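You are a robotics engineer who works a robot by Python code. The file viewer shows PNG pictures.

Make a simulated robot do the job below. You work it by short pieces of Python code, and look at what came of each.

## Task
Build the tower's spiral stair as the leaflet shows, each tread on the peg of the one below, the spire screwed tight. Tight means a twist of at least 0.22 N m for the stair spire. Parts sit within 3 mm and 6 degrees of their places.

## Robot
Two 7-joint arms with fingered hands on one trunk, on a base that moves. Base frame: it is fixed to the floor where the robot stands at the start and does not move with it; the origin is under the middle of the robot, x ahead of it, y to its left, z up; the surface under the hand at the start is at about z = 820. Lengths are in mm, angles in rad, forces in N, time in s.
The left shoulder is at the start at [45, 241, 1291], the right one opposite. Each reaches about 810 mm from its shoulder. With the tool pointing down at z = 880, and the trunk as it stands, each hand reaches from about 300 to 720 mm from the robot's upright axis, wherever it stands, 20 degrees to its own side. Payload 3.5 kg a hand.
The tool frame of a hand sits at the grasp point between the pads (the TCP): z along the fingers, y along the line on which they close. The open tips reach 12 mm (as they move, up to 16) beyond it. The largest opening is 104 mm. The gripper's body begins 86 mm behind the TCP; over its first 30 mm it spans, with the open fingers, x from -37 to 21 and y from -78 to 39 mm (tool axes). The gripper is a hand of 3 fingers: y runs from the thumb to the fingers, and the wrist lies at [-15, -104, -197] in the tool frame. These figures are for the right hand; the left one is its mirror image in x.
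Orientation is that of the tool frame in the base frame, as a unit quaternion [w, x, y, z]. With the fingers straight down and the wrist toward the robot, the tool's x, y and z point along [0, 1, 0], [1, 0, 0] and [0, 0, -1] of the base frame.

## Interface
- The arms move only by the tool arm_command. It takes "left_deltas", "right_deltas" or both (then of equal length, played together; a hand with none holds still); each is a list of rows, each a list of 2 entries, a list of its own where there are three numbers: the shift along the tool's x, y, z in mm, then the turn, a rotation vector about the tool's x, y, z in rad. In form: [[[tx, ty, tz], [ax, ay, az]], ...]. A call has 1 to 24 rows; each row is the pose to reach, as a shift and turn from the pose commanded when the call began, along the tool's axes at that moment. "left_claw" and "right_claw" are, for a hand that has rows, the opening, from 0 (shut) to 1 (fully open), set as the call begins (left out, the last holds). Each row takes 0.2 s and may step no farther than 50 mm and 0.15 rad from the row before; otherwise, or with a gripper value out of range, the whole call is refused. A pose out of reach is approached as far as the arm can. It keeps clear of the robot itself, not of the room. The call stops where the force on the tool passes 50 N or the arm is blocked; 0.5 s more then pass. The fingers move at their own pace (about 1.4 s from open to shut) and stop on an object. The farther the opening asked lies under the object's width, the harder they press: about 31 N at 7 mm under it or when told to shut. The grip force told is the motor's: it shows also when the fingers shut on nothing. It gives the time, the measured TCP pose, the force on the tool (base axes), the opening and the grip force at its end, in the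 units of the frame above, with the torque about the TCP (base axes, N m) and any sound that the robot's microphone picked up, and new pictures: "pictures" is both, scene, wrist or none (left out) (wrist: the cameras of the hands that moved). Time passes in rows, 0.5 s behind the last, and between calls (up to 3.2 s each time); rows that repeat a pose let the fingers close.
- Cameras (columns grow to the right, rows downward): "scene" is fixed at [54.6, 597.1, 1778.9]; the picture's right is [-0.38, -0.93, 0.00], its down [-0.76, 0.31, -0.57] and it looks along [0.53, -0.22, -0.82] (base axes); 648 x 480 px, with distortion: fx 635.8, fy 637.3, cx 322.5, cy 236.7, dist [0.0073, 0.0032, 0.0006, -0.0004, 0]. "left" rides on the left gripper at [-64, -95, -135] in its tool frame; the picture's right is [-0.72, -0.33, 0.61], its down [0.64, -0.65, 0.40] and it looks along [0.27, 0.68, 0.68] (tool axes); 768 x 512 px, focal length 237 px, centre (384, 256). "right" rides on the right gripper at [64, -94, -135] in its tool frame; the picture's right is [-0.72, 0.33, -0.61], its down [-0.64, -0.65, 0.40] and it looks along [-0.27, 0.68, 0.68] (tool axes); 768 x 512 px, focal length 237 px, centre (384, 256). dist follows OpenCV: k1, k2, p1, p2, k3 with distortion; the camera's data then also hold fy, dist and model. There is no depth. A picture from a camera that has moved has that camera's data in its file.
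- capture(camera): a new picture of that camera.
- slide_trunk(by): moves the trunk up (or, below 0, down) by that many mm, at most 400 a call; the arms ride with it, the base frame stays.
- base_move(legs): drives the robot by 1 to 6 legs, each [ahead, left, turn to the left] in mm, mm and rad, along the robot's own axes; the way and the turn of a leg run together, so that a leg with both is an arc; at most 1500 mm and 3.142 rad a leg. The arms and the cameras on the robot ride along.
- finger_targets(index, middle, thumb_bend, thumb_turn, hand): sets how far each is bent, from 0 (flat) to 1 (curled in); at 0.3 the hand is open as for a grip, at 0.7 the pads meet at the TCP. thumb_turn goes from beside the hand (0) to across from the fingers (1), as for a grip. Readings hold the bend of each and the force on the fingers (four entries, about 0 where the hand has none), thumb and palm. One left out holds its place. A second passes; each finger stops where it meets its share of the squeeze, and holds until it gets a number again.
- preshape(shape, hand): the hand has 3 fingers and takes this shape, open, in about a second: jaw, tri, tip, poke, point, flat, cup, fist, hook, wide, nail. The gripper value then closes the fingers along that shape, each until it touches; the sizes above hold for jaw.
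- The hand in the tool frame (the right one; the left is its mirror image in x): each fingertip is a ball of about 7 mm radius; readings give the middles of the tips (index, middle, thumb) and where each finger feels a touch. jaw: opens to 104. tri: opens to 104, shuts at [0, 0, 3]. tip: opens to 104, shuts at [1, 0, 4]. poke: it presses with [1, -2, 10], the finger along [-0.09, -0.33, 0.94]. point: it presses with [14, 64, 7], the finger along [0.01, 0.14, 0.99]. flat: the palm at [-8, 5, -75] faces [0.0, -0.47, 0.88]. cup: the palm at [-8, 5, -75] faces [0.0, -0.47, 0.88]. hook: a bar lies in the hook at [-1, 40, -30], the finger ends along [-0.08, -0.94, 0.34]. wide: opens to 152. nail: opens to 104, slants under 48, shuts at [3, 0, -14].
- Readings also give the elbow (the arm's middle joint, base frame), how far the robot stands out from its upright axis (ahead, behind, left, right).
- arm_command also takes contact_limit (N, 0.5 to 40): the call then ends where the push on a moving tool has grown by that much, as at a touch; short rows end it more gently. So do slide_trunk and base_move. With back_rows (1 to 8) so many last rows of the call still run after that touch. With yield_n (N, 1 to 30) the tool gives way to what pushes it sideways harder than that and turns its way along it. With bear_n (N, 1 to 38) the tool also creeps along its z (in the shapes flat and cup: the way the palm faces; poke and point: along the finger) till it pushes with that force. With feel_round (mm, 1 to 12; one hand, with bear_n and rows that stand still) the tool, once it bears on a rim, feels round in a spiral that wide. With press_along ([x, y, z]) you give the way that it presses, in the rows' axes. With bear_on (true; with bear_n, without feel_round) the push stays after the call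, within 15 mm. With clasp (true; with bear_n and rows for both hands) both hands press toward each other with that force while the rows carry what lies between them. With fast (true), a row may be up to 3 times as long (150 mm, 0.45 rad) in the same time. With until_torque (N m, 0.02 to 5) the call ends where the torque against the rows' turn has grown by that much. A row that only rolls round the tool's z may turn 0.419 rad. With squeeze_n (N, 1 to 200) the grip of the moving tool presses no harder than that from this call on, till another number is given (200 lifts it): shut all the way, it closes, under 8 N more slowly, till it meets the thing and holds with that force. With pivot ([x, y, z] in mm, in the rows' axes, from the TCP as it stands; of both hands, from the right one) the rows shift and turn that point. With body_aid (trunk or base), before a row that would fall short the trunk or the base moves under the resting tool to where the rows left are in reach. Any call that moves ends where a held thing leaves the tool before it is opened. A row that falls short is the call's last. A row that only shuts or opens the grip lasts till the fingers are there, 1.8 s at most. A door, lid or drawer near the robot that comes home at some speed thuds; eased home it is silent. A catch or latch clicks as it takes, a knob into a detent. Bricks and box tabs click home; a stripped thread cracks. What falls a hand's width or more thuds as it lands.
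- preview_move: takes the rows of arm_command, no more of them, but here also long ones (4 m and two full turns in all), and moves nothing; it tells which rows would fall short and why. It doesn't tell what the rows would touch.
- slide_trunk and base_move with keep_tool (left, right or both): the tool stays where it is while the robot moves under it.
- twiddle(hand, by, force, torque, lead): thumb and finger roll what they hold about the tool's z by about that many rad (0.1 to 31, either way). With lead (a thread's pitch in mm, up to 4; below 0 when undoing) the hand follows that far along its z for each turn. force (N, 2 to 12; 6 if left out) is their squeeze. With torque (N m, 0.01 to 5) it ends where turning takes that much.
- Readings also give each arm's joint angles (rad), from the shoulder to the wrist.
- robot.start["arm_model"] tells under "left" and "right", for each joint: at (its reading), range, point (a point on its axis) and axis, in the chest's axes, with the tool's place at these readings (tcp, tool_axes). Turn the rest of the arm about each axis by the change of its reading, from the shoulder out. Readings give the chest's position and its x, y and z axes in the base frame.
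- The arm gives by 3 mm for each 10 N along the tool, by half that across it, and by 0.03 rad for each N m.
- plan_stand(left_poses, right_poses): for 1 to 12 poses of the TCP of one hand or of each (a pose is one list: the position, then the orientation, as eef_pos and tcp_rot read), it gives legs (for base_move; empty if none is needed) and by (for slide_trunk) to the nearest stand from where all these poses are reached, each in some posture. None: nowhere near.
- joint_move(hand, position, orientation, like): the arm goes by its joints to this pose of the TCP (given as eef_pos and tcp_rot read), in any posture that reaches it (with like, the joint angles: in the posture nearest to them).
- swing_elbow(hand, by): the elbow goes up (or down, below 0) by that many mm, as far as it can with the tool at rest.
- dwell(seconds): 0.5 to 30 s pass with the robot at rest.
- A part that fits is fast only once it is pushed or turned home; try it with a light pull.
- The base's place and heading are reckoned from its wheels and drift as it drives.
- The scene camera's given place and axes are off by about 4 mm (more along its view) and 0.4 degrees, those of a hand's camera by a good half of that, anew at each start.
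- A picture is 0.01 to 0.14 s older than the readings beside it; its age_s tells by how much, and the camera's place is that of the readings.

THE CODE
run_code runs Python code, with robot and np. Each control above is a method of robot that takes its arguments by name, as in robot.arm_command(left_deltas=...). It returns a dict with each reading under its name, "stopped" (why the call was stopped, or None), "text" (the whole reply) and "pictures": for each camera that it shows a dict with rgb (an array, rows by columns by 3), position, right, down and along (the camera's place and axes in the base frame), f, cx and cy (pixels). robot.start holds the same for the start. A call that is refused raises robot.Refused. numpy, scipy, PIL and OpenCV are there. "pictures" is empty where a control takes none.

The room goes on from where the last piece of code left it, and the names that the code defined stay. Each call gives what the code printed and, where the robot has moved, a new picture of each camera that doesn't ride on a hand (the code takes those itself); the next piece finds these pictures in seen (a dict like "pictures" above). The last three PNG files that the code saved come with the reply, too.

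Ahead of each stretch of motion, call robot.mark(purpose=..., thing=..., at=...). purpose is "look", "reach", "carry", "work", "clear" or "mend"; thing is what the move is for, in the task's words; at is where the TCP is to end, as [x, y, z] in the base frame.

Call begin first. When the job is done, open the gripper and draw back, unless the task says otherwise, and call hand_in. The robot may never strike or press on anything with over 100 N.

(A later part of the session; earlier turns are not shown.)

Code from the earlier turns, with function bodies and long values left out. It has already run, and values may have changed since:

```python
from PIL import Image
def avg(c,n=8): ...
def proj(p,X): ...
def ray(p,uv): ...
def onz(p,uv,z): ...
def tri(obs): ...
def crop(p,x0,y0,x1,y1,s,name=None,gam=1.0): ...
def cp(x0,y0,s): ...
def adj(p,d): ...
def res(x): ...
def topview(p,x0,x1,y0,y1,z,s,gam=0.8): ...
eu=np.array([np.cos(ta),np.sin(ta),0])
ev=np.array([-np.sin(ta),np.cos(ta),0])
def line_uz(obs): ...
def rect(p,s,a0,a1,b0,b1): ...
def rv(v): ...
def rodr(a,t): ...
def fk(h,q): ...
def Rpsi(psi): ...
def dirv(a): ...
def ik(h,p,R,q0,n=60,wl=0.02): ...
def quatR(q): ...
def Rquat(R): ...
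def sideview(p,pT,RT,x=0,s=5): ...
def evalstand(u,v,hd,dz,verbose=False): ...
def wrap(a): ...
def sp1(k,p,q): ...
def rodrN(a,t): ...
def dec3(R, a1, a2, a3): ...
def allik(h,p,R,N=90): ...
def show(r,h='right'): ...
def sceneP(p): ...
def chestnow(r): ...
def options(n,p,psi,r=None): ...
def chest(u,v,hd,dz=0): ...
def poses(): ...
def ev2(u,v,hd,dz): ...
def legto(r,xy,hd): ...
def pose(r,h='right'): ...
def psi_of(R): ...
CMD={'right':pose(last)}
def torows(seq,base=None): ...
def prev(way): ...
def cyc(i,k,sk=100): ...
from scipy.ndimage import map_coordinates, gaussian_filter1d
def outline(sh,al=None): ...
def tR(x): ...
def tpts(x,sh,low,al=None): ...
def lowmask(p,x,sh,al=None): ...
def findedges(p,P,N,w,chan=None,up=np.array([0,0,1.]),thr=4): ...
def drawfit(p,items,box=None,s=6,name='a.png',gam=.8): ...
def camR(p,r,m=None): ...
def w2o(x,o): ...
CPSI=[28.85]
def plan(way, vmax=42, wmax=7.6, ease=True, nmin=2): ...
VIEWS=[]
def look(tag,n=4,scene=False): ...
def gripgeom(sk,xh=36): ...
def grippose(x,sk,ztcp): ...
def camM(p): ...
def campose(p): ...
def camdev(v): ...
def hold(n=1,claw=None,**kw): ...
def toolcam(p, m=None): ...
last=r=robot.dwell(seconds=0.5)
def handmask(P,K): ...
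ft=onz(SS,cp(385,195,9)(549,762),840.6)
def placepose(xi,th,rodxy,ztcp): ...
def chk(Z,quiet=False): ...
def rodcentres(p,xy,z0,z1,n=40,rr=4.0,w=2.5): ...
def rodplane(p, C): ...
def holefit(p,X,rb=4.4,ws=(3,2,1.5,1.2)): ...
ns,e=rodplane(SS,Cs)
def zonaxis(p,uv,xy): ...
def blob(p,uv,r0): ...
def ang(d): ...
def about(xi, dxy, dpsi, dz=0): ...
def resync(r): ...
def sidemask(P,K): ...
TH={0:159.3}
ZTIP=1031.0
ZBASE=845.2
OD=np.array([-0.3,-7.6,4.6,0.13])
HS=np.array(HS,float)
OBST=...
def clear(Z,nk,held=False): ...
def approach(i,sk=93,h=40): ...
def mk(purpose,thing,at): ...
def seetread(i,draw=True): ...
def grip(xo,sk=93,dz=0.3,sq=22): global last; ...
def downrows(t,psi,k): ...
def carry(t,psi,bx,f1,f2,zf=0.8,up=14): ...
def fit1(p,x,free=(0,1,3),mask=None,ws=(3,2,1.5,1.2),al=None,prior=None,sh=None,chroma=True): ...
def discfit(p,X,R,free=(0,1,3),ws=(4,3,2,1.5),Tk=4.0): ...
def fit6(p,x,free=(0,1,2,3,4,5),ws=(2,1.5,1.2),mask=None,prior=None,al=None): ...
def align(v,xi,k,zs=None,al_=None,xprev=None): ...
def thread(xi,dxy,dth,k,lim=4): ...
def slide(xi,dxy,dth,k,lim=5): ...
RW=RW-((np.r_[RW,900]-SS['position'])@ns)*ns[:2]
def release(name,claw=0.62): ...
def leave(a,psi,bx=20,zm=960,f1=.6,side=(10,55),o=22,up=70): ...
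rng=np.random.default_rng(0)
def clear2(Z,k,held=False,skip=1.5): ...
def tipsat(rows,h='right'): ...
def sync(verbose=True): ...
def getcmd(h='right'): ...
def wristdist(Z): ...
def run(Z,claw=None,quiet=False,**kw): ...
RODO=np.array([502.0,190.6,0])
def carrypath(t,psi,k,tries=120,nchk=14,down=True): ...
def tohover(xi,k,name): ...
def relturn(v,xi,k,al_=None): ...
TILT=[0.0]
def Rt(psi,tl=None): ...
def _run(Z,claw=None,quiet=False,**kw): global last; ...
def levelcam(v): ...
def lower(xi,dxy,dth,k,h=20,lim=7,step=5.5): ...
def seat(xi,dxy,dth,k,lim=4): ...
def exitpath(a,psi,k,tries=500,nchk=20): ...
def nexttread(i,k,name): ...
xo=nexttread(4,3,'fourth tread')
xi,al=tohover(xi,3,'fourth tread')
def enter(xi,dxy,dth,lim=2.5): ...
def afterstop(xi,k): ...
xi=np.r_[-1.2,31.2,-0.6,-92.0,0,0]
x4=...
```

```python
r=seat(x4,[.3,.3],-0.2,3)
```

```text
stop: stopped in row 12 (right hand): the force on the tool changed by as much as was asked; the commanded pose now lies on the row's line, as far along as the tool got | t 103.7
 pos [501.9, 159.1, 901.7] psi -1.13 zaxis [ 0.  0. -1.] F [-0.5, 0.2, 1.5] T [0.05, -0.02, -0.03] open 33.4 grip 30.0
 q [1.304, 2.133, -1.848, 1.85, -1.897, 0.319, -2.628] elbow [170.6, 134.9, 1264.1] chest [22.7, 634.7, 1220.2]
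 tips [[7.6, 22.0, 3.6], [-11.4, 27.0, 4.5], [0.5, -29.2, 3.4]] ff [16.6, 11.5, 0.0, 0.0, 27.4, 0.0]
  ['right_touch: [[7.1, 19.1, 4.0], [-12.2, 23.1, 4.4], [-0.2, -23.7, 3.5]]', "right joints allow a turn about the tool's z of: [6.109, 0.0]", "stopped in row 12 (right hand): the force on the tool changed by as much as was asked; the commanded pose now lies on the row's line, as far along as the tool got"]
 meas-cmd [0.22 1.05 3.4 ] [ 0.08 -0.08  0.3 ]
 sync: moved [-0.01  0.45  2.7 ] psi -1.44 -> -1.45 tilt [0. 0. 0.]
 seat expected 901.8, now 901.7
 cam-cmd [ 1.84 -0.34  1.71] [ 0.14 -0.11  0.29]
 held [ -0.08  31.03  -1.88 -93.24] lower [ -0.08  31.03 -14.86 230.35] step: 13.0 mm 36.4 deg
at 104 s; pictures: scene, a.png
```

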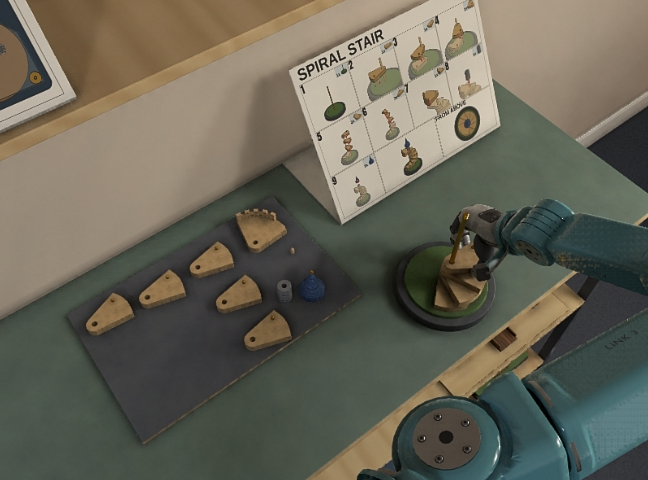

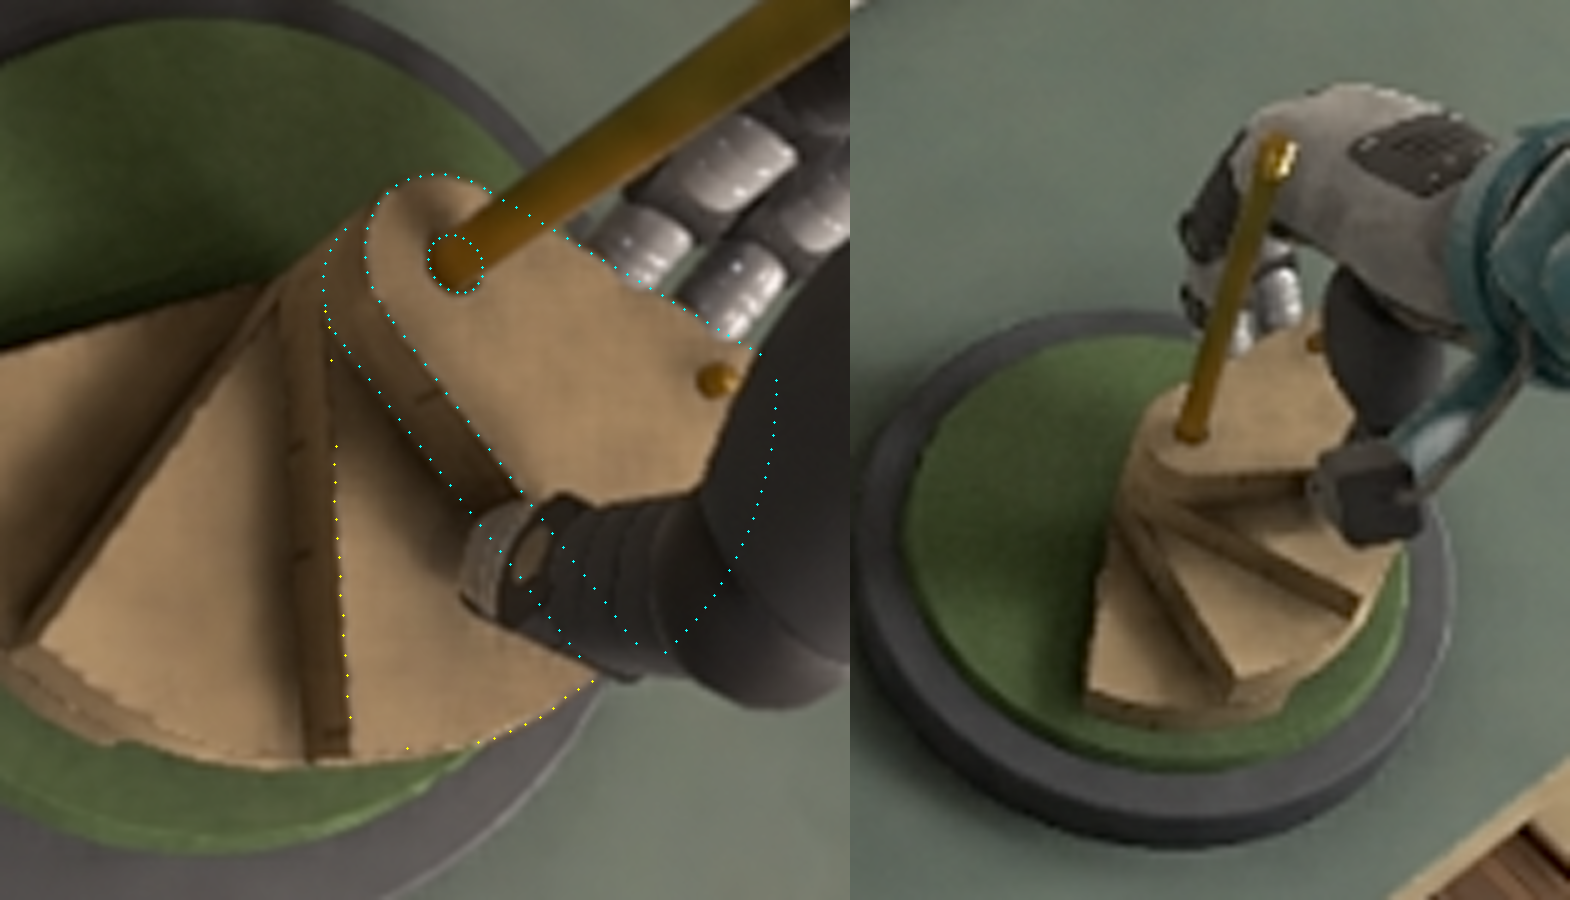

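```python
TH[3]=267.2
release('fourth tread')
def jsim(q0,q1,k,n=40):
    c,Rc=chestnow(last); out={}; T=[];EL=[]
    for f in np.linspace(0,1,n):
        p,R,pts,_=fk('right',q0+(q1-q0)*f); p=Rc@p+c; R=Rc@R; C=p+HS[:,:3]@R.T; T.append(p); pw=pts@Rc.T+c; EL.append(pw[3])
        rad=HS[:,3]
        arm=np.array([pw[3]+(pw[5]-pw[3])*s for s in np.linspace(0,1,6)]); C=np.vstack([C,arm]); rad=np.r_[rad,[60]*6]
        def cyl(c_,r_,top):
            dr=np.linalg.norm(C[:,:2]-c_[:2],axis=-1)-r_; dz=C[:,2]-top
            return (np.where((dr>0)&(dz>0),np.hypot(dr,dz),np.maximum(dr,dz))-rad).min()
        u=C@eu; v_=C@ev
        D={'rod':cyl(RODO,4,ZTIP),'stair':cyl(RODO,62,ZBASE+14*k+6),**{n_:cyl(*o) for n_,o in OBST.items()},'tray':(C[:,2]-846-rad).min(),
           'shelf':(np.hypot(np.maximum(736-u,0),np.maximum(1308-C[:,2],0))-rad).min(),'leaf':(np.hypot(np.maximum((748+(C[:,2]-820)*.58-u)*.865,0),np.maximum(v_-110,0))-rad).min(),'wall':(931-u-rad).min()}
        for k_,d in D.items(): out[k_]=min(out.get(k_,999),d)
    T=np.array(T); d=T[-1]-T[0]; s=np.clip((T-T[0])@d/(d@d),0,1); dev=np.linalg.norm(T-T[0]-s[:,None]*d,axis=1).max()
    return {k_:int(d) for k_,d in out.items()},int(dev),int(min(T[0,2],T[-1,2])-T[:,2].min()),T
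def postures(p,psi,sel):
    c,Rc=chestnow(last); Q,mg,E,W=allik('right',Rc.T@(p-c),Rc.T@Rpsi(psi),72); Ew=E@Rc.T+c; ok=sel(Q)&(mg>.15)&(Ew[:,2]>1050); return Q[ok],mg[ok],Ew[ok]
qn=np.array(last['right_joint angles'])
for st,ps in [(np.array([510,160,1070.]),-1),(np.array([570,330,1075.]),5)]:
    Q,mg,Ew=postures(st,ps,lambda Q:(Q[:,4]<0)&(Q[:,5]>0)&(Q[:,6]<0)); q0=Q[np.argmin(np.abs(Q-[1.2,2.1,-1.4,1.9,-1.6,.7,-2.7]).sum(1))] if len(Q) else np.array([1.25,2.321,-1.37,1.922,-1.44,.714,-2.965]); print('start',st,q0)
    for i in (8,7,3):
        for h in (60,130):
            a,psi=approach(i,h=h); Q,mg,Ew=postures(a,psi,lambda Q:(np.abs(Q[:,4])<1.6)&(Q[:,2]<0)); res_=[]
            for q1 in Q[::2]:
                cl,dev,sink,T=jsim(q0,q1,4,20); res_.append((dev,sink,q1,cl))
            res_.sort(key=lambda z:z[0]); print(' ',i,h,res_[0])
```

```text
meas-cmd [0.23 0.5  0.5 ] [ 0.08 -0.08  0.31]
 released: open 65.8 F [-0.3, 0.2, -0.5] [0.1, 0.0, 0.0, 0.0, 0.1, 0.1]
start [ 510.  160. 1070.] [ 1.25  2.32 -1.37  1.92 -1.44  0.71 -2.96]
  8 60 (141, 2, array([ 1.9 ,  0.44, -2.41,  1.32,  1.2 , -0.55,  1.31]), {'rod': 21, 'stair': 112, 'spire': 67, 'sleeve': 84, 'landing': 86, 'tray': 37, 'shelf': 97, 'leaf': 96, 'wall': 31})
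  8 130 (152, 4, array([ 2.05,  0.48, -2.38,  1.4 ,  1.36, -0.64,  1.17]), {'rod': 23, 'stair': 117, 'spire': 112, 'sleeve': 133, 'landing': 129, 'tray': 103, 'shelf': 58, 'leaf': 103, 'wall': 23})
  7 60 (142, 0, array([ 1.9 ,  0.71, -2.34,  1.5 ,  1.01, -0.69,  1.43]), {'rod': 19, 'stair': 118, 'spire': 67, 'sleeve': 95, 'landing': 63, 'tray': 42, 'shelf': 114, 'leaf': 99, 'wall': 44})
  7 130 (137, 2, array([ 2.11,  0.72, -2.41,  1.58,  1.2 , -0.73,  1.32]), {'rod': 22, 'stair': 119, 'spire': 108, 'sleeve': 135, 'landing': 116, 'tray': 106, 'shelf': 70, 'leaf': 110, 'wall': 40})
  3 60 (160, 0, array([ 1.97,  1.18, -2.34,  1.92,  0.74, -0.82,  1.44]), {'rod': 19, 'stair': 113, 'spire': 48, 'sleeve': 38, 'landing': 63, 'tray': 43, 'shelf': 154, 'leaf': 105, 'wall': 114})
  3 130 (173, 0, array([ 2.15,  1.25, -2.29,  1.99,  0.95, -0.95,  1.24]), {'rod': 22, 'stair': 126, 'spire': 91, 'sleeve': 100, 'landing': 115, 'tray': 113, 'shelf': 118, 'leaf': 113, 'wall': 100})
start [ 570.  330. 1075.] [ 1.17  1.94 -1.    2.09 -1.8   1.04 -2.4 ]
  8 60 (131, 0, array([ 1.9 ,  0.44, -2.41,  1.32,  1.2 , -0.55,  1.31]), {'rod': 128, 'stair': 172, 'spire': 134, 'sleeve': 137, 'landing': 158, 'tray': 41, 'shelf': 86, 'leaf': 174, 'wall': 32})
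  8 130 (133, 0, array([ 2.05,  0.48, -2.38,  1.4 ,  1.36, -0.64,  1.17]), {'rod': 131, 'stair': 172, 'spire': 144, 'sleeve': 172, 'landing': 196, 'tray': 109, 'shelf': 58, 'leaf': 177, 'wall': 32})
  7 60 (161, 0, array([ 1.9 ,  0.71, -2.34,  1.5 ,  1.01, -0.69,  1.43]), {'rod': 130, 'stair': 172, 'spire': 120, 'sleeve': 130, 'landing': 140, 'tray': 43, 'shelf': 79, 'leaf': 176, 'wall': 45})
  7 130 (154, 0, array([ 2.11,  0.72, -2.41,  1.58,  1.2 , -0.73,  1.32]), {'rod': 131, 'stair': 172, 'spire': 148, 'sleeve': 175, 'landing': 171, 'tray': 112, 'shelf': 68, 'leaf': 178, 'wall': 43})
  3 60 (200, 0, array([ 1.97,  1.18, -2.34,  1.92,  0.74, -0.82,  1.44]), {'rod': 131, 'stair': 172, 'spire': 70, 'sleeve': 46, 'landing': 63, 'tray': 43, 'shelf': 87, 'leaf': 180, 'wall': 109})
  3 130 (212, 0, array([ 2.15,  1.25, -2.29,  1.99,  0.95, -0.95,  1.24]), {'rod': 131, 'stair': 172, 'spire': 100, 'sleeve': 104, 'landing': 115, 'tray': 113, 'shelf': 72, 'leaf': 181, 'wall': 95})
at 105 s; pictures: scene
```

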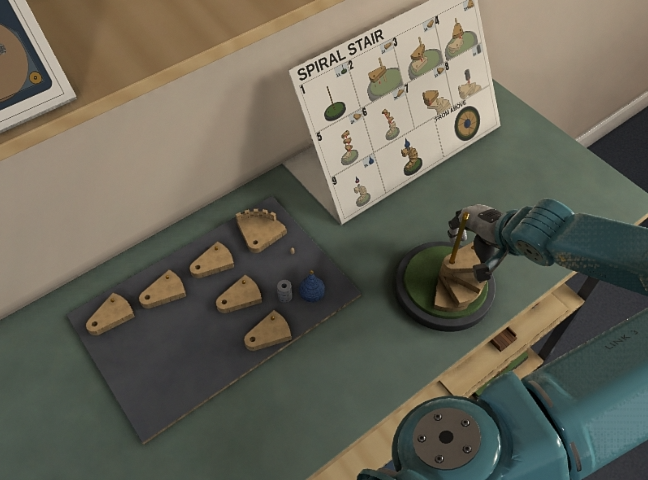

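```python
g=CMD['right'][0]; p0=CPSI[0]
Z=plan([(g+[0,-2,24],p0),(g+[8,-10,100],p0-3),([520,160,1075],p0-6),([535,205,1095],p0-6)]); print({n:int(d.min()) for n,d in clear2(np.vstack([np.r_[g,p0],Z]),4)[0].items()},wristdist(Z).min())
if chk(Z):
    mk('clear','fourth tread',Z[-1][:3]); r=run(Z,claw=0.66)
    q0=np.array(r['right_joint angles'])
    for i in (3,0,7):
        for h in (50,80):
            a,psi=approach(i,h=h); Q,mg,Ew=postures(a,psi,lambda Q:(np.abs(Q[:,4])<1.6)&(Q[:,2]<0)); res_=[]
            for q1,m_,e_ in list(zip(Q,mg,Ew))[::2]:
                cl,dev,sink,T=jsim(q0,q1,4,24); res_.append((dev,sink,q1,round(m_,2),np.round(e_),cl))
            res_.sort(key=lambda z:z[0])
            for z_ in res_[:5:2]: print(' ',i,h,z_)
```

```text
{'rod': 13, 'stair': 23, 'spire': 220, 'sleeve': 283, 'landing': 300, 'shelf': 178, 'leaf': 205} 366.73870762404454
7 rows: every row is in reach
stop: None | t 106.9
 pos [535.2, 205.8, 1096.0] psi -7.29 zaxis [ 0. -0. -1.] F [-0.2, -0.5, 0.1] T [-0.01, -0.02, 0.01] open 69.5 grip 0.1
 q [1.077, 2.257, -1.089, 1.981, -1.569, 0.841, -2.571] elbow [158.8, 150.7, 1324.2] chest [22.7, 634.7, 1220.5]
 tips [[5.9, 40.3, 3.8], [-10.7, 41.1, 4.5], [-0.1, -41.8, 3.4]] ff [0.0, 0.1, 0.0, 0.0, 0.1, 0.1]
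  ["right joints allow a turn about the tool's z of: [6.109, -0.175]"]
 meas-cmd [0.2 0.8 1. ] [-0.25 -0.07  0.15]
  3 50 (154, 0, array([ 1.94,  1.17, -2.34,  1.91,  0.71, -0.8 ,  1.47]), np.float64(0.23), array([ 406.,  263., 1233.]), {'rod': 54, 'stair': 132, 'spire': 55, 'sleeve': 37, 'landing': 59, 'tray': 33, 'shelf': 122, 'leaf': 131, 'wall': 112})
  3 50 (212, 0, array([ 1.18,  1.26, -1.41,  1.91,  0.7 , -0.99,  1.18]), np.float64(0.61), array([ 383.,  241., 1164.]), {'rod': 54, 'stair': 155, 'spire': 50, 'sleeve': 35, 'landing': 55, 'tray': 33, 'shelf': 92, 'leaf': 102, 'wall': 88})
  3 50 (272, 0, array([ 0.56,  1.1 , -0.61,  1.91,  0.64, -1.18,  0.92]), np.float64(0.61), array([ 357.,  245., 1092.]), {'rod': 54, 'stair': 145, 'spire': 54, 'sleeve': 40, 'landing': 58, 'tray': 33, 'shelf': 50, 'leaf': 111, 'wall': 65})
  3 80 (160, 0, array([ 2.03,  1.2 , -2.34,  1.95,  0.8 , -0.85,  1.38]), np.float64(0.23), array([ 399.,  254., 1242.]), {'rod': 54, 'stair': 148, 'spire': 68, 'sleeve': 59, 'landing': 76, 'tray': 63, 'shelf': 119, 'leaf': 133, 'wall': 107})
  3 80 (222, 0, array([ 1.18,  1.28, -1.31,  1.95,  0.77, -1.06,  1.12]), np.float64(0.57), array([ 380.,  236., 1169.]), {'rod': 54, 'stair': 174, 'spire': 62, 'sleeve': 60, 'landing': 76, 'tray': 63, 'shelf': 71, 'leaf': 109, 'wall': 85})
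  3 80 (281, 0, array([ 0.57,  1.1 , -0.53,  1.95,  0.68, -1.26,  0.88]), np.float64(0.57), array([ 359.,  245., 1095.]), {'rod': 54, 'stair': 149, 'spire': 66, 'sleeve': 60, 'landing': 76, 'tray': 63, 'shelf': 28, 'leaf': 120, 'wall': 65})
  0 50 (185, 0, array([ 1.68,  1.42, -2.07,  2.25,  0.52, -1.02,  1.5 ]), np.float64(0.27), array([ 359.,  210., 1204.]), {'rod': 54, 'stair': 133, 'spire': 33, 'sleeve': 30, 'landing': 105, 'tray': 33, 'shelf': 129, 'leaf': 158, 'wall': 159})
  0 50 (264, 0, array([ 0.21,  1.29, -0.46,  2.25,  0.54, -1.18,  1.19]), np.float64(0.27), array([ 323.,  198., 1126.]), {'rod': 54, 'stair': 173, 'spire': 41, 'sleeve': 30, 'landing': 105, 'tray': 33, 'shelf': 81, 'leaf': 173, 'wall': 128})
  0 50 (309, 0, array([ 0.01,  1.  , -0.1 ,  2.25,  0.5 , -1.35,  0.89]), np.float64(0.27), array([ 286.,  217., 1051.]), {'rod': 54, 'stair': 145, 'spire': 46, 'sleeve': 30, 'landing': 104, 'tray': 33, 'shelf': 56, 'leaf': 184, 'wall': 111})
  0 80 (174, 0, array([-0.59,  2.39, -0.09,  2.29,  0.3 , -0.68,  2.36]), np.float64(0.17), array([ 399.,  330., 1367.]), {'rod': 54, 'stair': 176, 'spire': 61, 'sleeve': 53, 'landing': 129, 'tray': 62, 'shelf': 91, 'leaf': 190, 'wall': 188})
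  0 80 (197, 0, array([ 1.63,  1.46, -1.91,  2.29,  0.63, -1.08,  1.4 ]), np.float64(0.22), array([ 350.,  201., 1205.]), {'rod': 54, 'stair': 153, 'spire': 55, 'sleeve': 53, 'landing': 121, 'tray': 63, 'shelf': 108, 'leaf': 163, 'wall': 154})
  0 80 (279, 0, array([ 0.15,  1.27, -0.28,  2.29,  0.62, -1.27,  1.11]), np.float64(0.22), array([ 320.,  197., 1123.]), {'rod': 54, 'stair': 176, 'spire': 61, 'sleeve': 53, 'landing': 121, 'tray': 63, 'shelf': 56, 'leaf': 185, 'wall': 124})
  7 50 (124, 0, array([ 1.88,  0.71, -2.34,  1.49,  0.98, -0.67,  1.45]), np.float64(0.23), array([ 455.,  392., 1244.]), {'rod': 54, 'stair': 154, 'spire': 69, 'sleeve': 92, 'landing': 77, 'tray': 32, 'shelf': 109, 'leaf': 130, 'wall': 45})
  7 50 (179, 0, array([ 1.61,  0.82, -1.88,  1.49,  0.88, -0.87,  1.25]), np.float64(0.68), array([ 449.,  363., 1191.]), {'rod': 54, 'stair': 166, 'spire': 90, 'sleeve': 112, 'landing': 74, 'tray': 33, 'shelf': 89, 'leaf': 107, 'wall': 23})
  7 50 (229, 0, array([ 1.27,  0.84, -1.37,  1.49,  0.75, -1.05,  1.04]), np.float64(0.96), array([ 435.,  353., 1133.]), {'rod': 54, 'stair': 174, 'spire': 109, 'sleeve': 128, 'landing': 77, 'tray': 33, 'shelf': 65, 'leaf': 87, 'wall': 4})
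  7 80 (128, 0, array([ 1.95,  0.73, -2.33,  1.53,  1.05, -0.71,  1.39]), np.float64(0.24), array([ 451.,  384., 1260.]), {'rod': 54, 'stair': 158, 'spire': 89, 'sleeve': 113, 'landing': 97, 'tray': 61, 'shelf': 103, 'leaf': 135, 'wall': 43})
  7 80 (184, 0, array([ 1.66,  0.85, -1.87,  1.53,  0.93, -0.92,  1.2 ]), np.float64(0.7), array([ 448.,  356., 1204.]), {'rod': 54, 'stair': 168, 'spire': 111, 'sleeve': 133, 'landing': 98, 'tray': 63, 'shelf': 84, 'leaf': 108, 'wall': 19})
  7 80 (234, 0, array([ 1.31,  0.85, -1.34,  1.53,  0.79, -1.12,  1.01]), np.float64(0.89), array([ 437.,  349., 1143.]), {'rod': 54, 'stair': 175, 'spire': 130, 'sleeve': 151, 'landing': 101, 'tray': 63, 'shelf': 61, 'leaf': 90, 'wall': 3})
at 107 s; pictures: scene
```

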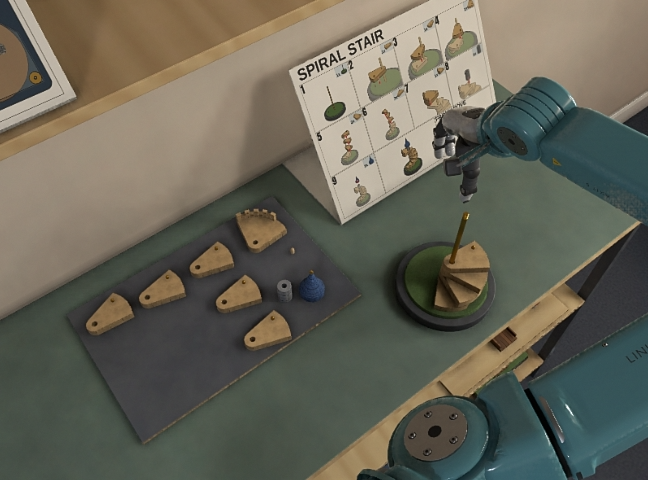

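```python
a,psi=approach(3,h=80); Q,mg,Ew=postures(a,psi,lambda Q:(np.abs(Q[:,4])<1.6)&(Q[:,2]<0))
q1=Q[np.argmin(np.abs(Q[:,2]+2.1)+np.abs(Q[:,0]-1.85))]; print(q1,jsim(q0,q1,4)[:3])
mk('reach','fifth tread',a-[0,0,80])
try:
    last=r=robot.joint_move(hand='right',position=a.tolist(),orientation=Rquat(Rpsi(psi)),like=q1.tolist()); show(r); CPSI[0]=psi; sync()
    xo=seetread(3)
except robot.Refused as e: print('refused',e)
```

```text
[ 1.87  1.25 -2.13  1.95  0.8  -0.91  1.31] ({'rod': 54, 'stair': 150, 'spire': 65, 'sleeve': 58, 'landing': 76, 'tray': 63, 'shelf': 113, 'leaf': 121, 'wall': 101}, 172, 0)
stop: None | t 111.3
 pos [610.1, 517.1, 921.6] psi 13.97 zaxis [-0.  0. -1.] F [-0.5, 0.3, -0.4] T [0.0, 0.02, 0.02] open 69.5 grip 0.1
 q [1.737, 1.262, -1.984, 1.937, 0.798, -0.929, 1.272] elbow [390.6, 242.4, 1215.2] chest [21.8, 635.1, 1223.6]
 tips [[5.9, 40.3, 3.8], [-10.7, 41.1, 4.5], [-0.1, -41.8, 3.4]] ff [0.0, 0.0, 0.1, 0.0, 0.0, 0.0]
 sync: moved [  76.    311.92 -174.  ] psi 13.94 -> 13.94 tilt [0. 0. 0.]
 cam-cmd [-0.11 -0.61  1.81] [ 0.07  0.29 -0.05]
 tread [603.79 554.09 841.51 -79.39] diff [-0.5   1.78  0.81 -0.34] med 0.12 n 108
at 111 s; pictures: scene, a.png
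```

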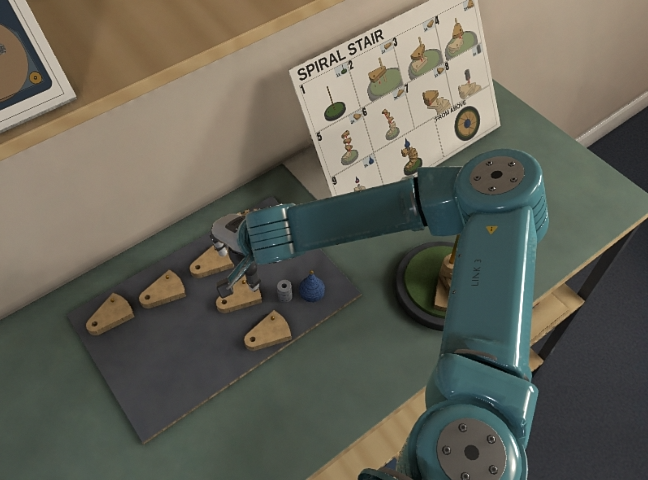

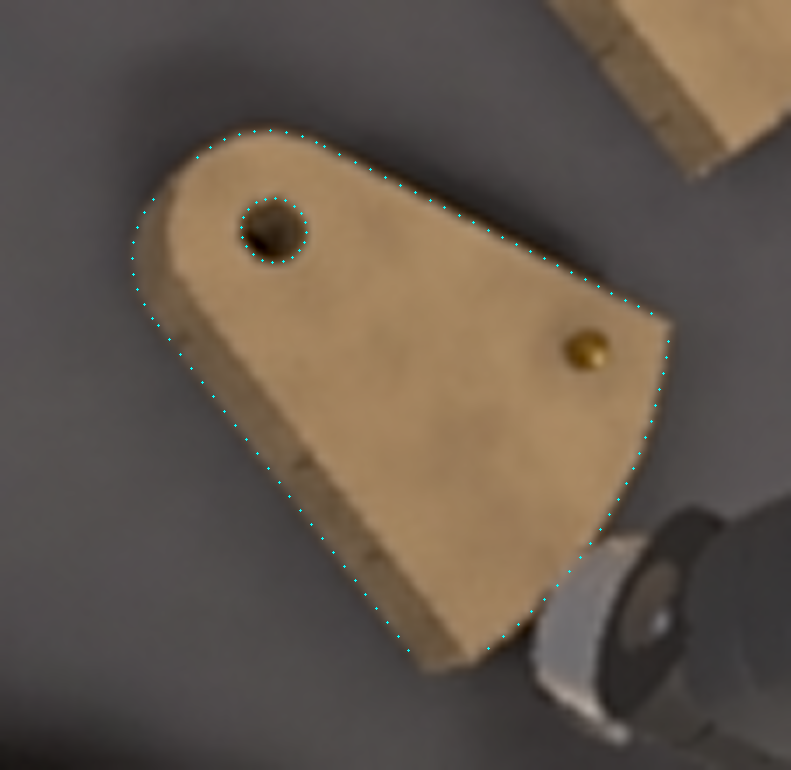

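```python
xi=grip(xo,dz=0.0,sq=30)
xi,al=tohover(xi,4,'fifth tread')
```

```text
meas-cmd [-0.57 -0.52 -1.01] [-0.04  0.32  0.04]
 F [-0.5, -0.9, -1.2] [0.0, 0.1, 0.1, 0.1, 0.0, 0.1]
stop: None | t 114.7
 pos [609.7, 518.2, 840.5] psi 13.65 zaxis [-0.  0. -1.] F [-0.5, -0.4, -0.8] T [-0.01, -0.05, 0.01] open 40.2 grip 29.8
 q [1.562, 1.155, -2.04, 1.806, 0.586, -0.794, 1.482] elbow [408.1, 268.5, 1190.1] chest [22.6, 636.5, 1222.0]
 tips [[6.2, 22.9, 4.5], [-11.6, 27.1, 4.2], [0.7, -30.6, 2.5]] ff [13.9, 7.8, 0.0, 0.0, 21.0, 0.1]
  ['right_mean force: [-0.05, 0.06, 0.3]', 'right_touch: [[5.0, 19.0, 4.0], [-12.2, 21.6, 4.2], [-0.7, -26.5, 2.5]]', "right joints allow a turn about the tool's z of: [2.618, -0.524]"]
 meas-cmd [-0.57 -0.42 -1.01] [0.05 0.25 0.04]
 in hand [ -0.62  34.52   0.12 -94.19   0.     0.  ] med 0.12 n 77
 6dof [ -0.3   34.36  -0.41 -93.68   0.58   1.17]
[ 523.45  163.55 1053.38] 37.39340411237936
120 clear paths; taking 13 rows {'rod': 10, 'stair': 113, 'spire': 36, 'sleeve': 55, 'landing': 78, 'shelf': 150, 'leaf': 147} wrist 348
stop: None | t 117.8
 pos [522.0, 163.0, 1056.1] psi 37.43 zaxis [ 0. -0. -1.] F [-0.4, 0.1, -0.2] T [-0.03, -0.01, -0.01] open 34.9 grip 30.3
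 q [2.061, 2.091, -1.569, 1.548, 1.787, -1.393, -0.698] elbow [187.6, 137.6, 1169.6] chest [22.7, 635.0, 1218.7]
 tips [[5.3, 23.0, 3.6], [-11.6, 27.1, 4.2], [-0.4, -30.3, 2.4]] ff [17.7, 11.0, 0.1, 0.0, 28.0, 0.1]
  ['right_touch: [[4.4, 19.1, 3.8], [-12.6, 22.7, 3.2], [-2.8, -25.9, 2.8]]', "right joints allow a turn about the tool's z of: [2.269, -1.047]"]
 meas-cmd [-1.45 -0.55  2.72] [-0.15 -0.05  0.04]
 cam-cmd [ 0.08 -1.52  3.12] [-0.31 -0.02 -0.03]
 in hand [ -0.46  32.44  -0.94 -92.55  -1.32   0.11] med 0.16 hole [-0.46 32.58 -0.94] | rod n=15 e=0.04 r=3.42 nz -0.0158
 lateral off -3.51 (disc says -4.40) | along off by disc 2.05 [  -2.81   34.4  -208.18   70.59] e 0.17 n 112
 top tread [  -1.47   34.52 -152.18  228.  ] med 0.09 n 56 z free -0.5 abs th 265.39 along off 1.49 lat -3.99 turn needed -3.45
 scene: hole r 4.40 e 0.03 off -1.60 | outline off -1.59 med 0.09 n 97 [ 3.   -5.53] | rod shift [-0.18 -0.04  0.08] | weights lat 0.43 along 0.90 -> along off -0.08 (outline) -0.08 (hole)
at 118 s; pictures: scene, a.png
```

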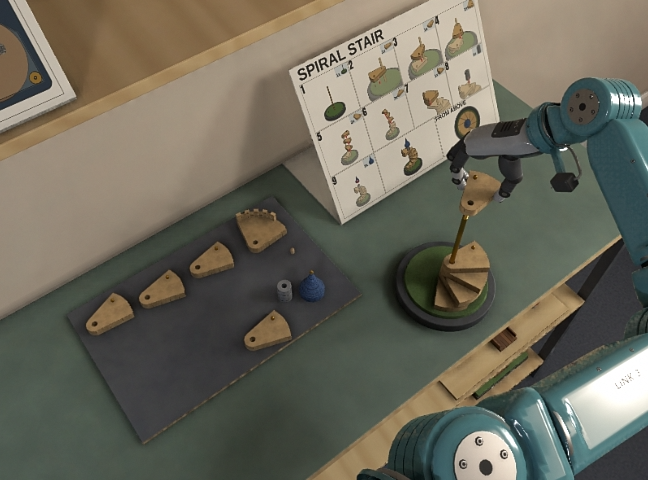

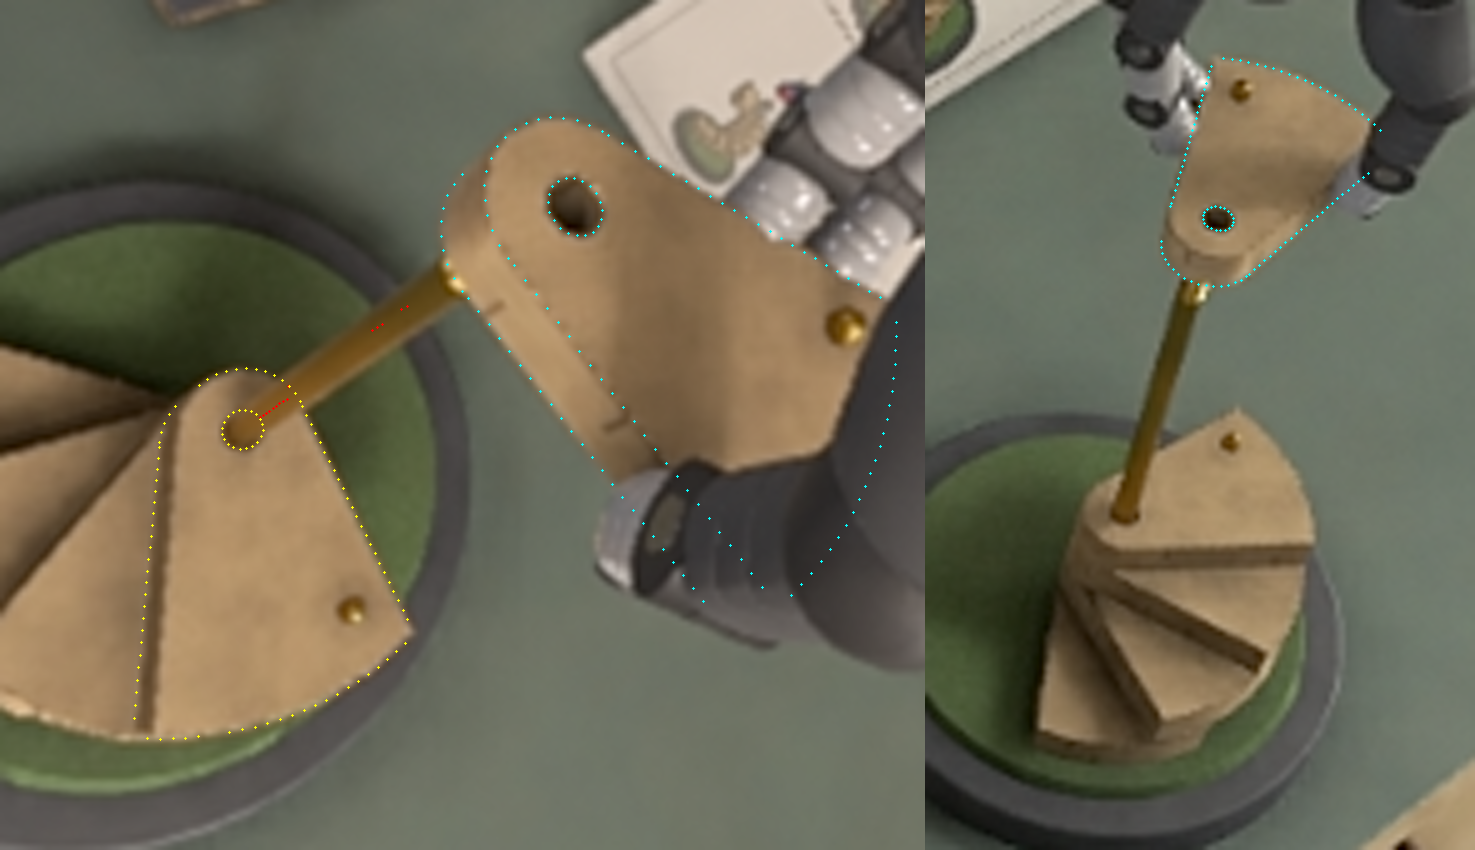

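```python
def align(v,xi,k,zs=None,al_=None):
    cz=v['cmd'][0][2]; psi_=psi_of(v['cmd'][1]); Rz=rv([0,0,np.radians(psi_)]); w=lambda a:(a+180)%360-180
    pt=toolcam(v['p']); pl,T=levelcam(v)
    xi,inf=fit6(pt,np.r_[xi[:4],0,0],mask=handmask,ws=(2.5,1.5,1.2),prior=np.array([0,0,.5,0,.6,.6]),al=al_)
    Hh,rb_,e=holefit(pt,xi[:3],ws=(1.5,1.2)); Hl=T@Hh
    ztop=ZBASE+14*k; z0,z1=zs or (ztop+8,min(1012,cz-52))
    X,ed,nd,E=discfit(pl,[Hl[0],Hl[1],ZBASE-cz],70.7,ws=(6,4,3,2,1.5))
    xt,inft=fit6(pl,[X[0]+1,X[1],ztop-cz,TH[k-1]-psi_],(0,1,3),ws=(3,2,1.5,1.2),mask=lambda P,K:(K!=4))
    Ch=rodcentres(pl,xt[:2],z0-cz,z1-cz,w=3); nh,e2=rodplane(pl,Ch)
    if z1-z0<75 or abs(nh[2])>.004:
        nh=np.median([np.cross(ray(pl,u[:2]),[0,0,1])/np.linalg.norm(ray(pl,u[:2])[:2]) for u in Ch[len(Ch)//2:]],0)
    nh=nh*np.sign(nh[1]); oh=(Hl-pl['position'])@nh; a=np.array([nh[1],-nh[0],0])
    print(' in hand',xi,'med %.2f'%inf['med'],'| rod n=%d e=%.2f'%(len(Ch),e2),'nz %.4f'%nh[2])
    print(' LATERAL %.2f | along by disc %.2f, by top tread %.2f (biases removed)'%(oh,(Hl-X[:3])@a-2.2,(Hl-xt[:3])@a-1.3),'| turn by hand camera %.2f'%w(xt[3]+36-xi[3]))
    SV=sceneP(v['s']); Hw=np.r_[RW,cz+xi[2]-OD[2]]+Rz@np.r_[(Hl-xt[:3])[:2],0]
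    xs,infs=fit1(SV,np.r_[Hw,xi[3]+psi_-OD[3],0,0],(0,1),ws=(3,2,1.5,1.2),al=al_); xs,infs=fit6(SV,xs,(0,1,3),ws=(1.5,1.2),al=al_); os2=(xs[:3]-SV['position'])@ns
    Hs,rbs,es=holefit(SV,xs[:3],ws=(1.5,1.2)); os_=(Hs-SV['position'])@ns
    xw,infw=fit6(SV,np.r_[RW,ztop-OD[2],TH[k-1]],(0,1,3),ws=(2,1.5,1.2),mask=lambda P,K:K!=4)
    Cs2=rodcentres(SV,ft[:2],ztop+6,1012); ro=np.array([ray(SV,u[:2])@ns*np.linalg.norm(np.r_[ft[:2],u[2]]-SV['position']) for u in Cs2]) if len(Cs2) else np.zeros(0)
    nst=Rz.T@ns; dzr=v['r']['right_eef_pos'][2]-cz; dv=Rz.T@np.r_[xs[:2]-RW-(2.1+.75*dzr)*np.array([.743,-.669]),0]
    print(' scene: hole r %.2f e %.2f off %.2f | outline off %.2f med %.2f n %d'%(rbs,es,os_,os2,infs['med'],infs['n']),'| rod shift',np.round(np.percentile(ro,[25,50,75]),2) if len(ro) else None)
    print('   weights lat %.2f along %.2f'%(nst@nh,nst@a),'-> ALONG %.2f (outline) %.2f (hole); by height: lat %.2f along %.2f'%((os2-oh*(nst@nh))/(nst@a),(os_-oh*(nst@nh))/(nst@a),dv@nh,dv@a))
    print('   top tread',xw[:4],'med %.2f'%infw['med'],'held %.2f'%(xs[3]%360),'TURN by scene %.2f'%w(xw[3]+36-xs[3]))
    A_=drawfit(pl,[(inf['uv'],(0,255,255)),(Ch[:,:2],(255,0,0)),(inft['uv'],(255,255,0))],box=[225,235,410,405],s=5,name=None)
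    u=proj(SV,Hw)[0]; B_=drawfit(SV,[(infs['uv'],(0,255,255)),(infw['uv'],(255,255,0))],box=[int(u[0])-55,int(u[1])-45,int(u[0])+55,int(u[1])+125],s=5,name=None)
    Image.fromarray(np.hstack([A_,B_])).save('a.png')
    return xi,dict(oh=oh,mv=lambda oa_: (Rz@(-oh*nh-oa_*a))[:2],pl=pl,Hl=Hl,xt=xt)
_=align([q for q in VIEWS if q['tag']=='hov3'][0],np.r_[-1.2,31.2,-0.6,-92.0],3)
xi,al=align(VIEWS[-1],xi,4)
```

```text
in hand [ -0.69  30.82  -1.34 -91.03  -0.52   1.81] med 0.13 | rod n=40 e=0.09 nz -0.0038
 LATERAL 1.13 | along by disc 1.57, by top tread 1.39 (biases removed) | turn by hand camera -2.39
 scene: hole r 4.37 e 0.04 off 2.05 | outline off 1.99 med 0.17 n 111 | rod shift [-0.03  0.02  0.18]
   weights lat 0.92 along 0.38 -> ALONG 2.48 (outline) 2.64 (hole); by height: lat 1.12 along 1.62
   top tread [501.59 193.26 882.6  229.37] med 0.17 held 266.31 TURN by scene -0.94
 in hand [ -0.41  32.43  -1.   -92.55  -1.3    0.12] med 0.16 | rod n=15 e=0.17 nz -0.0000
 LATERAL -2.52 | along by disc 0.63, by top tread 0.19 (biases removed) | turn by hand camera -3.01
 scene: hole r 4.40 e 0.03 off -1.60 | outline off -1.58 med 0.12 n 120 | rod shift [-0.15 -0.03  0.05]
   weights lat 0.46 along 0.89 -> ALONG -0.46 (outline) -0.48 (hole); by height: lat -2.83 along -0.70
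   top tread [502.47 193.91 896.6  264.6 ] med 0.18 held 304.61 TURN by scene -4.01
at 118 s; pictures: a.png
```

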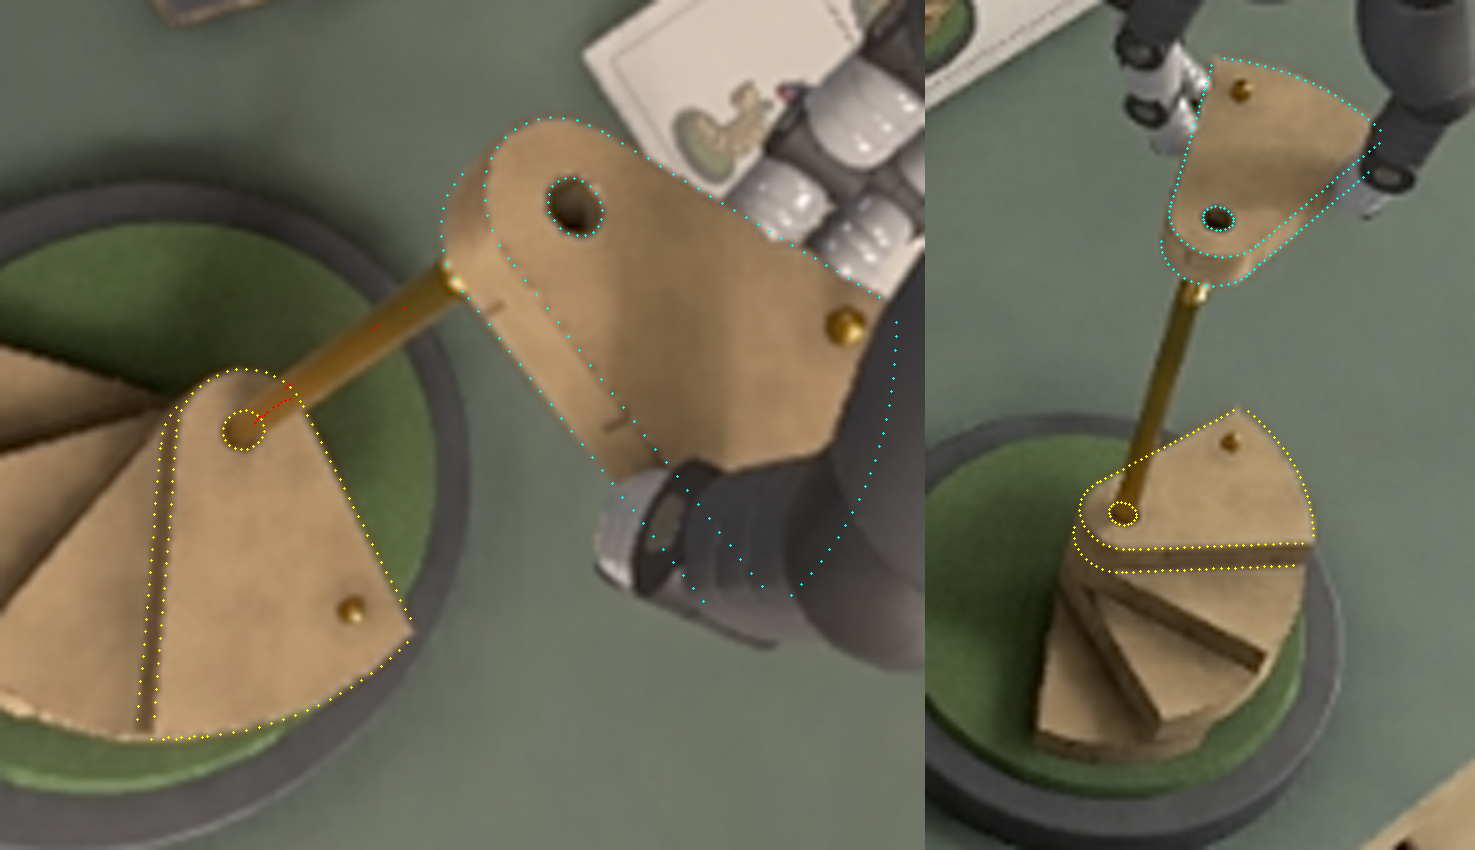

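```python
def stairfit(SV,n,draw=None):
    out=[];items=[]
    for j in range(n):
        def vis(P,K,j=j):
            ok=(K==2)|(K==0)|((K==1)&(j==n-1))
            d=SV['position']-P
            for m in range(j+1,n):
                for zz in (840.6+14*m+.5,854.6+14*m):
                    Q=P+d*((zz-P[:,2])/d[:,2])[:,None]; q=(Q[:,:2]-RW)@rv([0,0,np.radians(TH[m])])[:2,:2]
                    ins=(np.hypot(*q.T)<65)&(np.abs(q[:,1])*np.cos(.244)-q[:,0]*np.sin(.244)<17)&(q[:,0]>-17); ok&=~(ins&(zz>P[:,2]))
            return ok
        x,inf=fit6(SV,np.r_[RW,854.6+14*j,TH[j]],(3,),ws=(2,1.5,1.2),mask=vis); out.append(x[3]); items.append((inf['e'],(0,255,255) if j%2 else (255,0,0)))
    if draw: drawfit(SV,items,s=10,name=draw)
    return np.array(out)
v=VIEWS[-1]; SV=sceneP(v['s'])
th=stairfit(SV,4,'b.png'); print(th,np.diff(th))
for tag,n in [('hov1',1),('hov2',2),('hov3',3)]: print(tag,stairfit(sceneP([q for q in VIEWS if q['tag']==tag][0]['s']),n))
for j,tag in enumerate(['hov1','hov2','hov3','hov4']):
    S_=sceneP([q for q in VIEWS if q['tag']==tag][0]['s']); u,_=blob(S_,proj(S_,np.r_[RW,854.6+14*j+2.5]+48*dirv(TH[j]+17))[0],2.0); d=onz(S_,u,854.6+14*j+2.5)[:2]-RW
    print(tag,'peg: %.2f r %.1f'%(ang(d)%360-18,np.hypot(*d)))
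def rodcentres(p,xy,z0,z1,n=40,rr=3.8,w=2.5):
    z=np.linspace(z0,z1,n); P=np.stack([np.full(n,xy[0]),np.full(n,xy[1]),z],-1)
    d=P[0]-p['position']; side=np.array([-d[1],d[0],0]); side/=np.linalg.norm(side)
    uv=proj(p,P); t=proj(p,P+[0,0,1.])-uv; nn=np.stack([t[:,1],-t[:,0]],-1); nn/=np.linalg.norm(nn,axis=1)[:,None]
    hw=np.abs(np.einsum('ij,ij->i',proj(p,P+side*rr)-uv,nn))
    im=p['rgb'].astype(np.float32); s=np.arange(-16,16.01,.125); XY=uv[:,None]+s[None,:,None]*nn[:,None]
    V=np.stack([map_coordinates(im[...,c],[XY[...,1],XY[...,0]],order=3,mode='nearest') for c in range(3)],-1); G=gaussian_filter1d(V,3,axis=1,order=1)*8
    G=G-.5*G.mean(-1,keepdims=True); D=np.linalg.norm(G,axis=-1); out=[]
    for i in range(n):
        k=int(round(hw[i]*8)); sc_=np.roll(D[i],-k)*np.roll(D[i],k); sc_[np.abs(s)>w]=-1e9; c=s[np.argmax(sc_)]; e=[]
        for sg in (-1,1):
            m=np.abs(s-c-sg*hw[i])<0.9; dd=np.where(m,D[i],-1e9); j=np.argmax(dd); a,b,c2=D[i,j-1:j+2]
            e.append((s[j]+.125*np.clip((a-c2)/(2*(a-2*b+c2)-1e-9),-1,1),b))
        if min(e[0][1],e[1][1])>4: out.append(np.r_[uv[i]+nn[i]*(e[0][0]+e[1][0])/2,z[i],(e[1][0]-e[0][0])/2/hw[i]*rr])
    return np.array(out)
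for tag,xy,z0 in [('hov1',[.4,33.4],870),('hov2',[.1,34.6],885),('hov3',[-4.2,29.7],900),('hov4',[-1.5,34.5],915)]:
    q=[q for q in VIEWS if q['tag']==tag][0]; pl,T=levelcam(q); cz=q['cmd'][0][2]; Ch=rodcentres(pl,xy,z0-cz,-50,w=3); nh,e=rodplane(pl,Ch); nh*=np.sign(nh[1])
    Hl=T@holefit(toolcam(q['p']),np.r_[{'hov1':[.9,33.9],'hov2':[2,35],'hov3':[-.7,31],'hov4':[-.4,32.5]}[tag],-1.2])[0]
    nv=[np.cross(ray(pl,u[:2]),[0,0,1])/np.linalg.norm(ray(pl,u[:2])[:2]) for u in Ch]; o=np.array([(Hl-pl['position'])@n_*np.sign(n_[1]) for n_ in nv])
    print(tag,len(Ch),'e %.2f nz %.4f off %.2f'%(e,nh[2],(Hl-pl['position'])@nh),'per part',[round(float(np.median(c)),2) for c in np.array_split(o,4)],'r %.2f'%np.median(Ch[:,3]))
drawfit(pl,[(Ch[:,:2],(255,0,0))],s=14);
```

```text
[158.74 195.99 231.08 265.39] [37.25 35.09 34.31]
hov1 [158.83]
hov2 [158.76 195.83]
hov3 [158.84 195.88 230.39]
hov1 peg: 157.73 r 48.5
hov2 peg: 195.30 r 48.2
hov3 peg: 228.22 r 47.9
hov4 peg: 265.20 r 46.9
hov1 40 e 0.05 nz -0.0001 off 0.33 per part [0.42, 0.26, 0.35, 0.35] r 3.68
hov2 40 e 0.05 nz 0.0008 off 0.41 per part [0.39, 0.19, 0.32, 0.38] r 3.62
hov3 40 e 0.12 nz 0.0049 off 2.60 per part [1.79, 2.25, 1.85, 1.86] r 3.76
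hov4 40 e 0.08 nz 0.0062 off -0.93 per part [-1.84, -1.58, -1.41, -1.45] r 3.93
at 118 s; pictures: b.png, a.png
```

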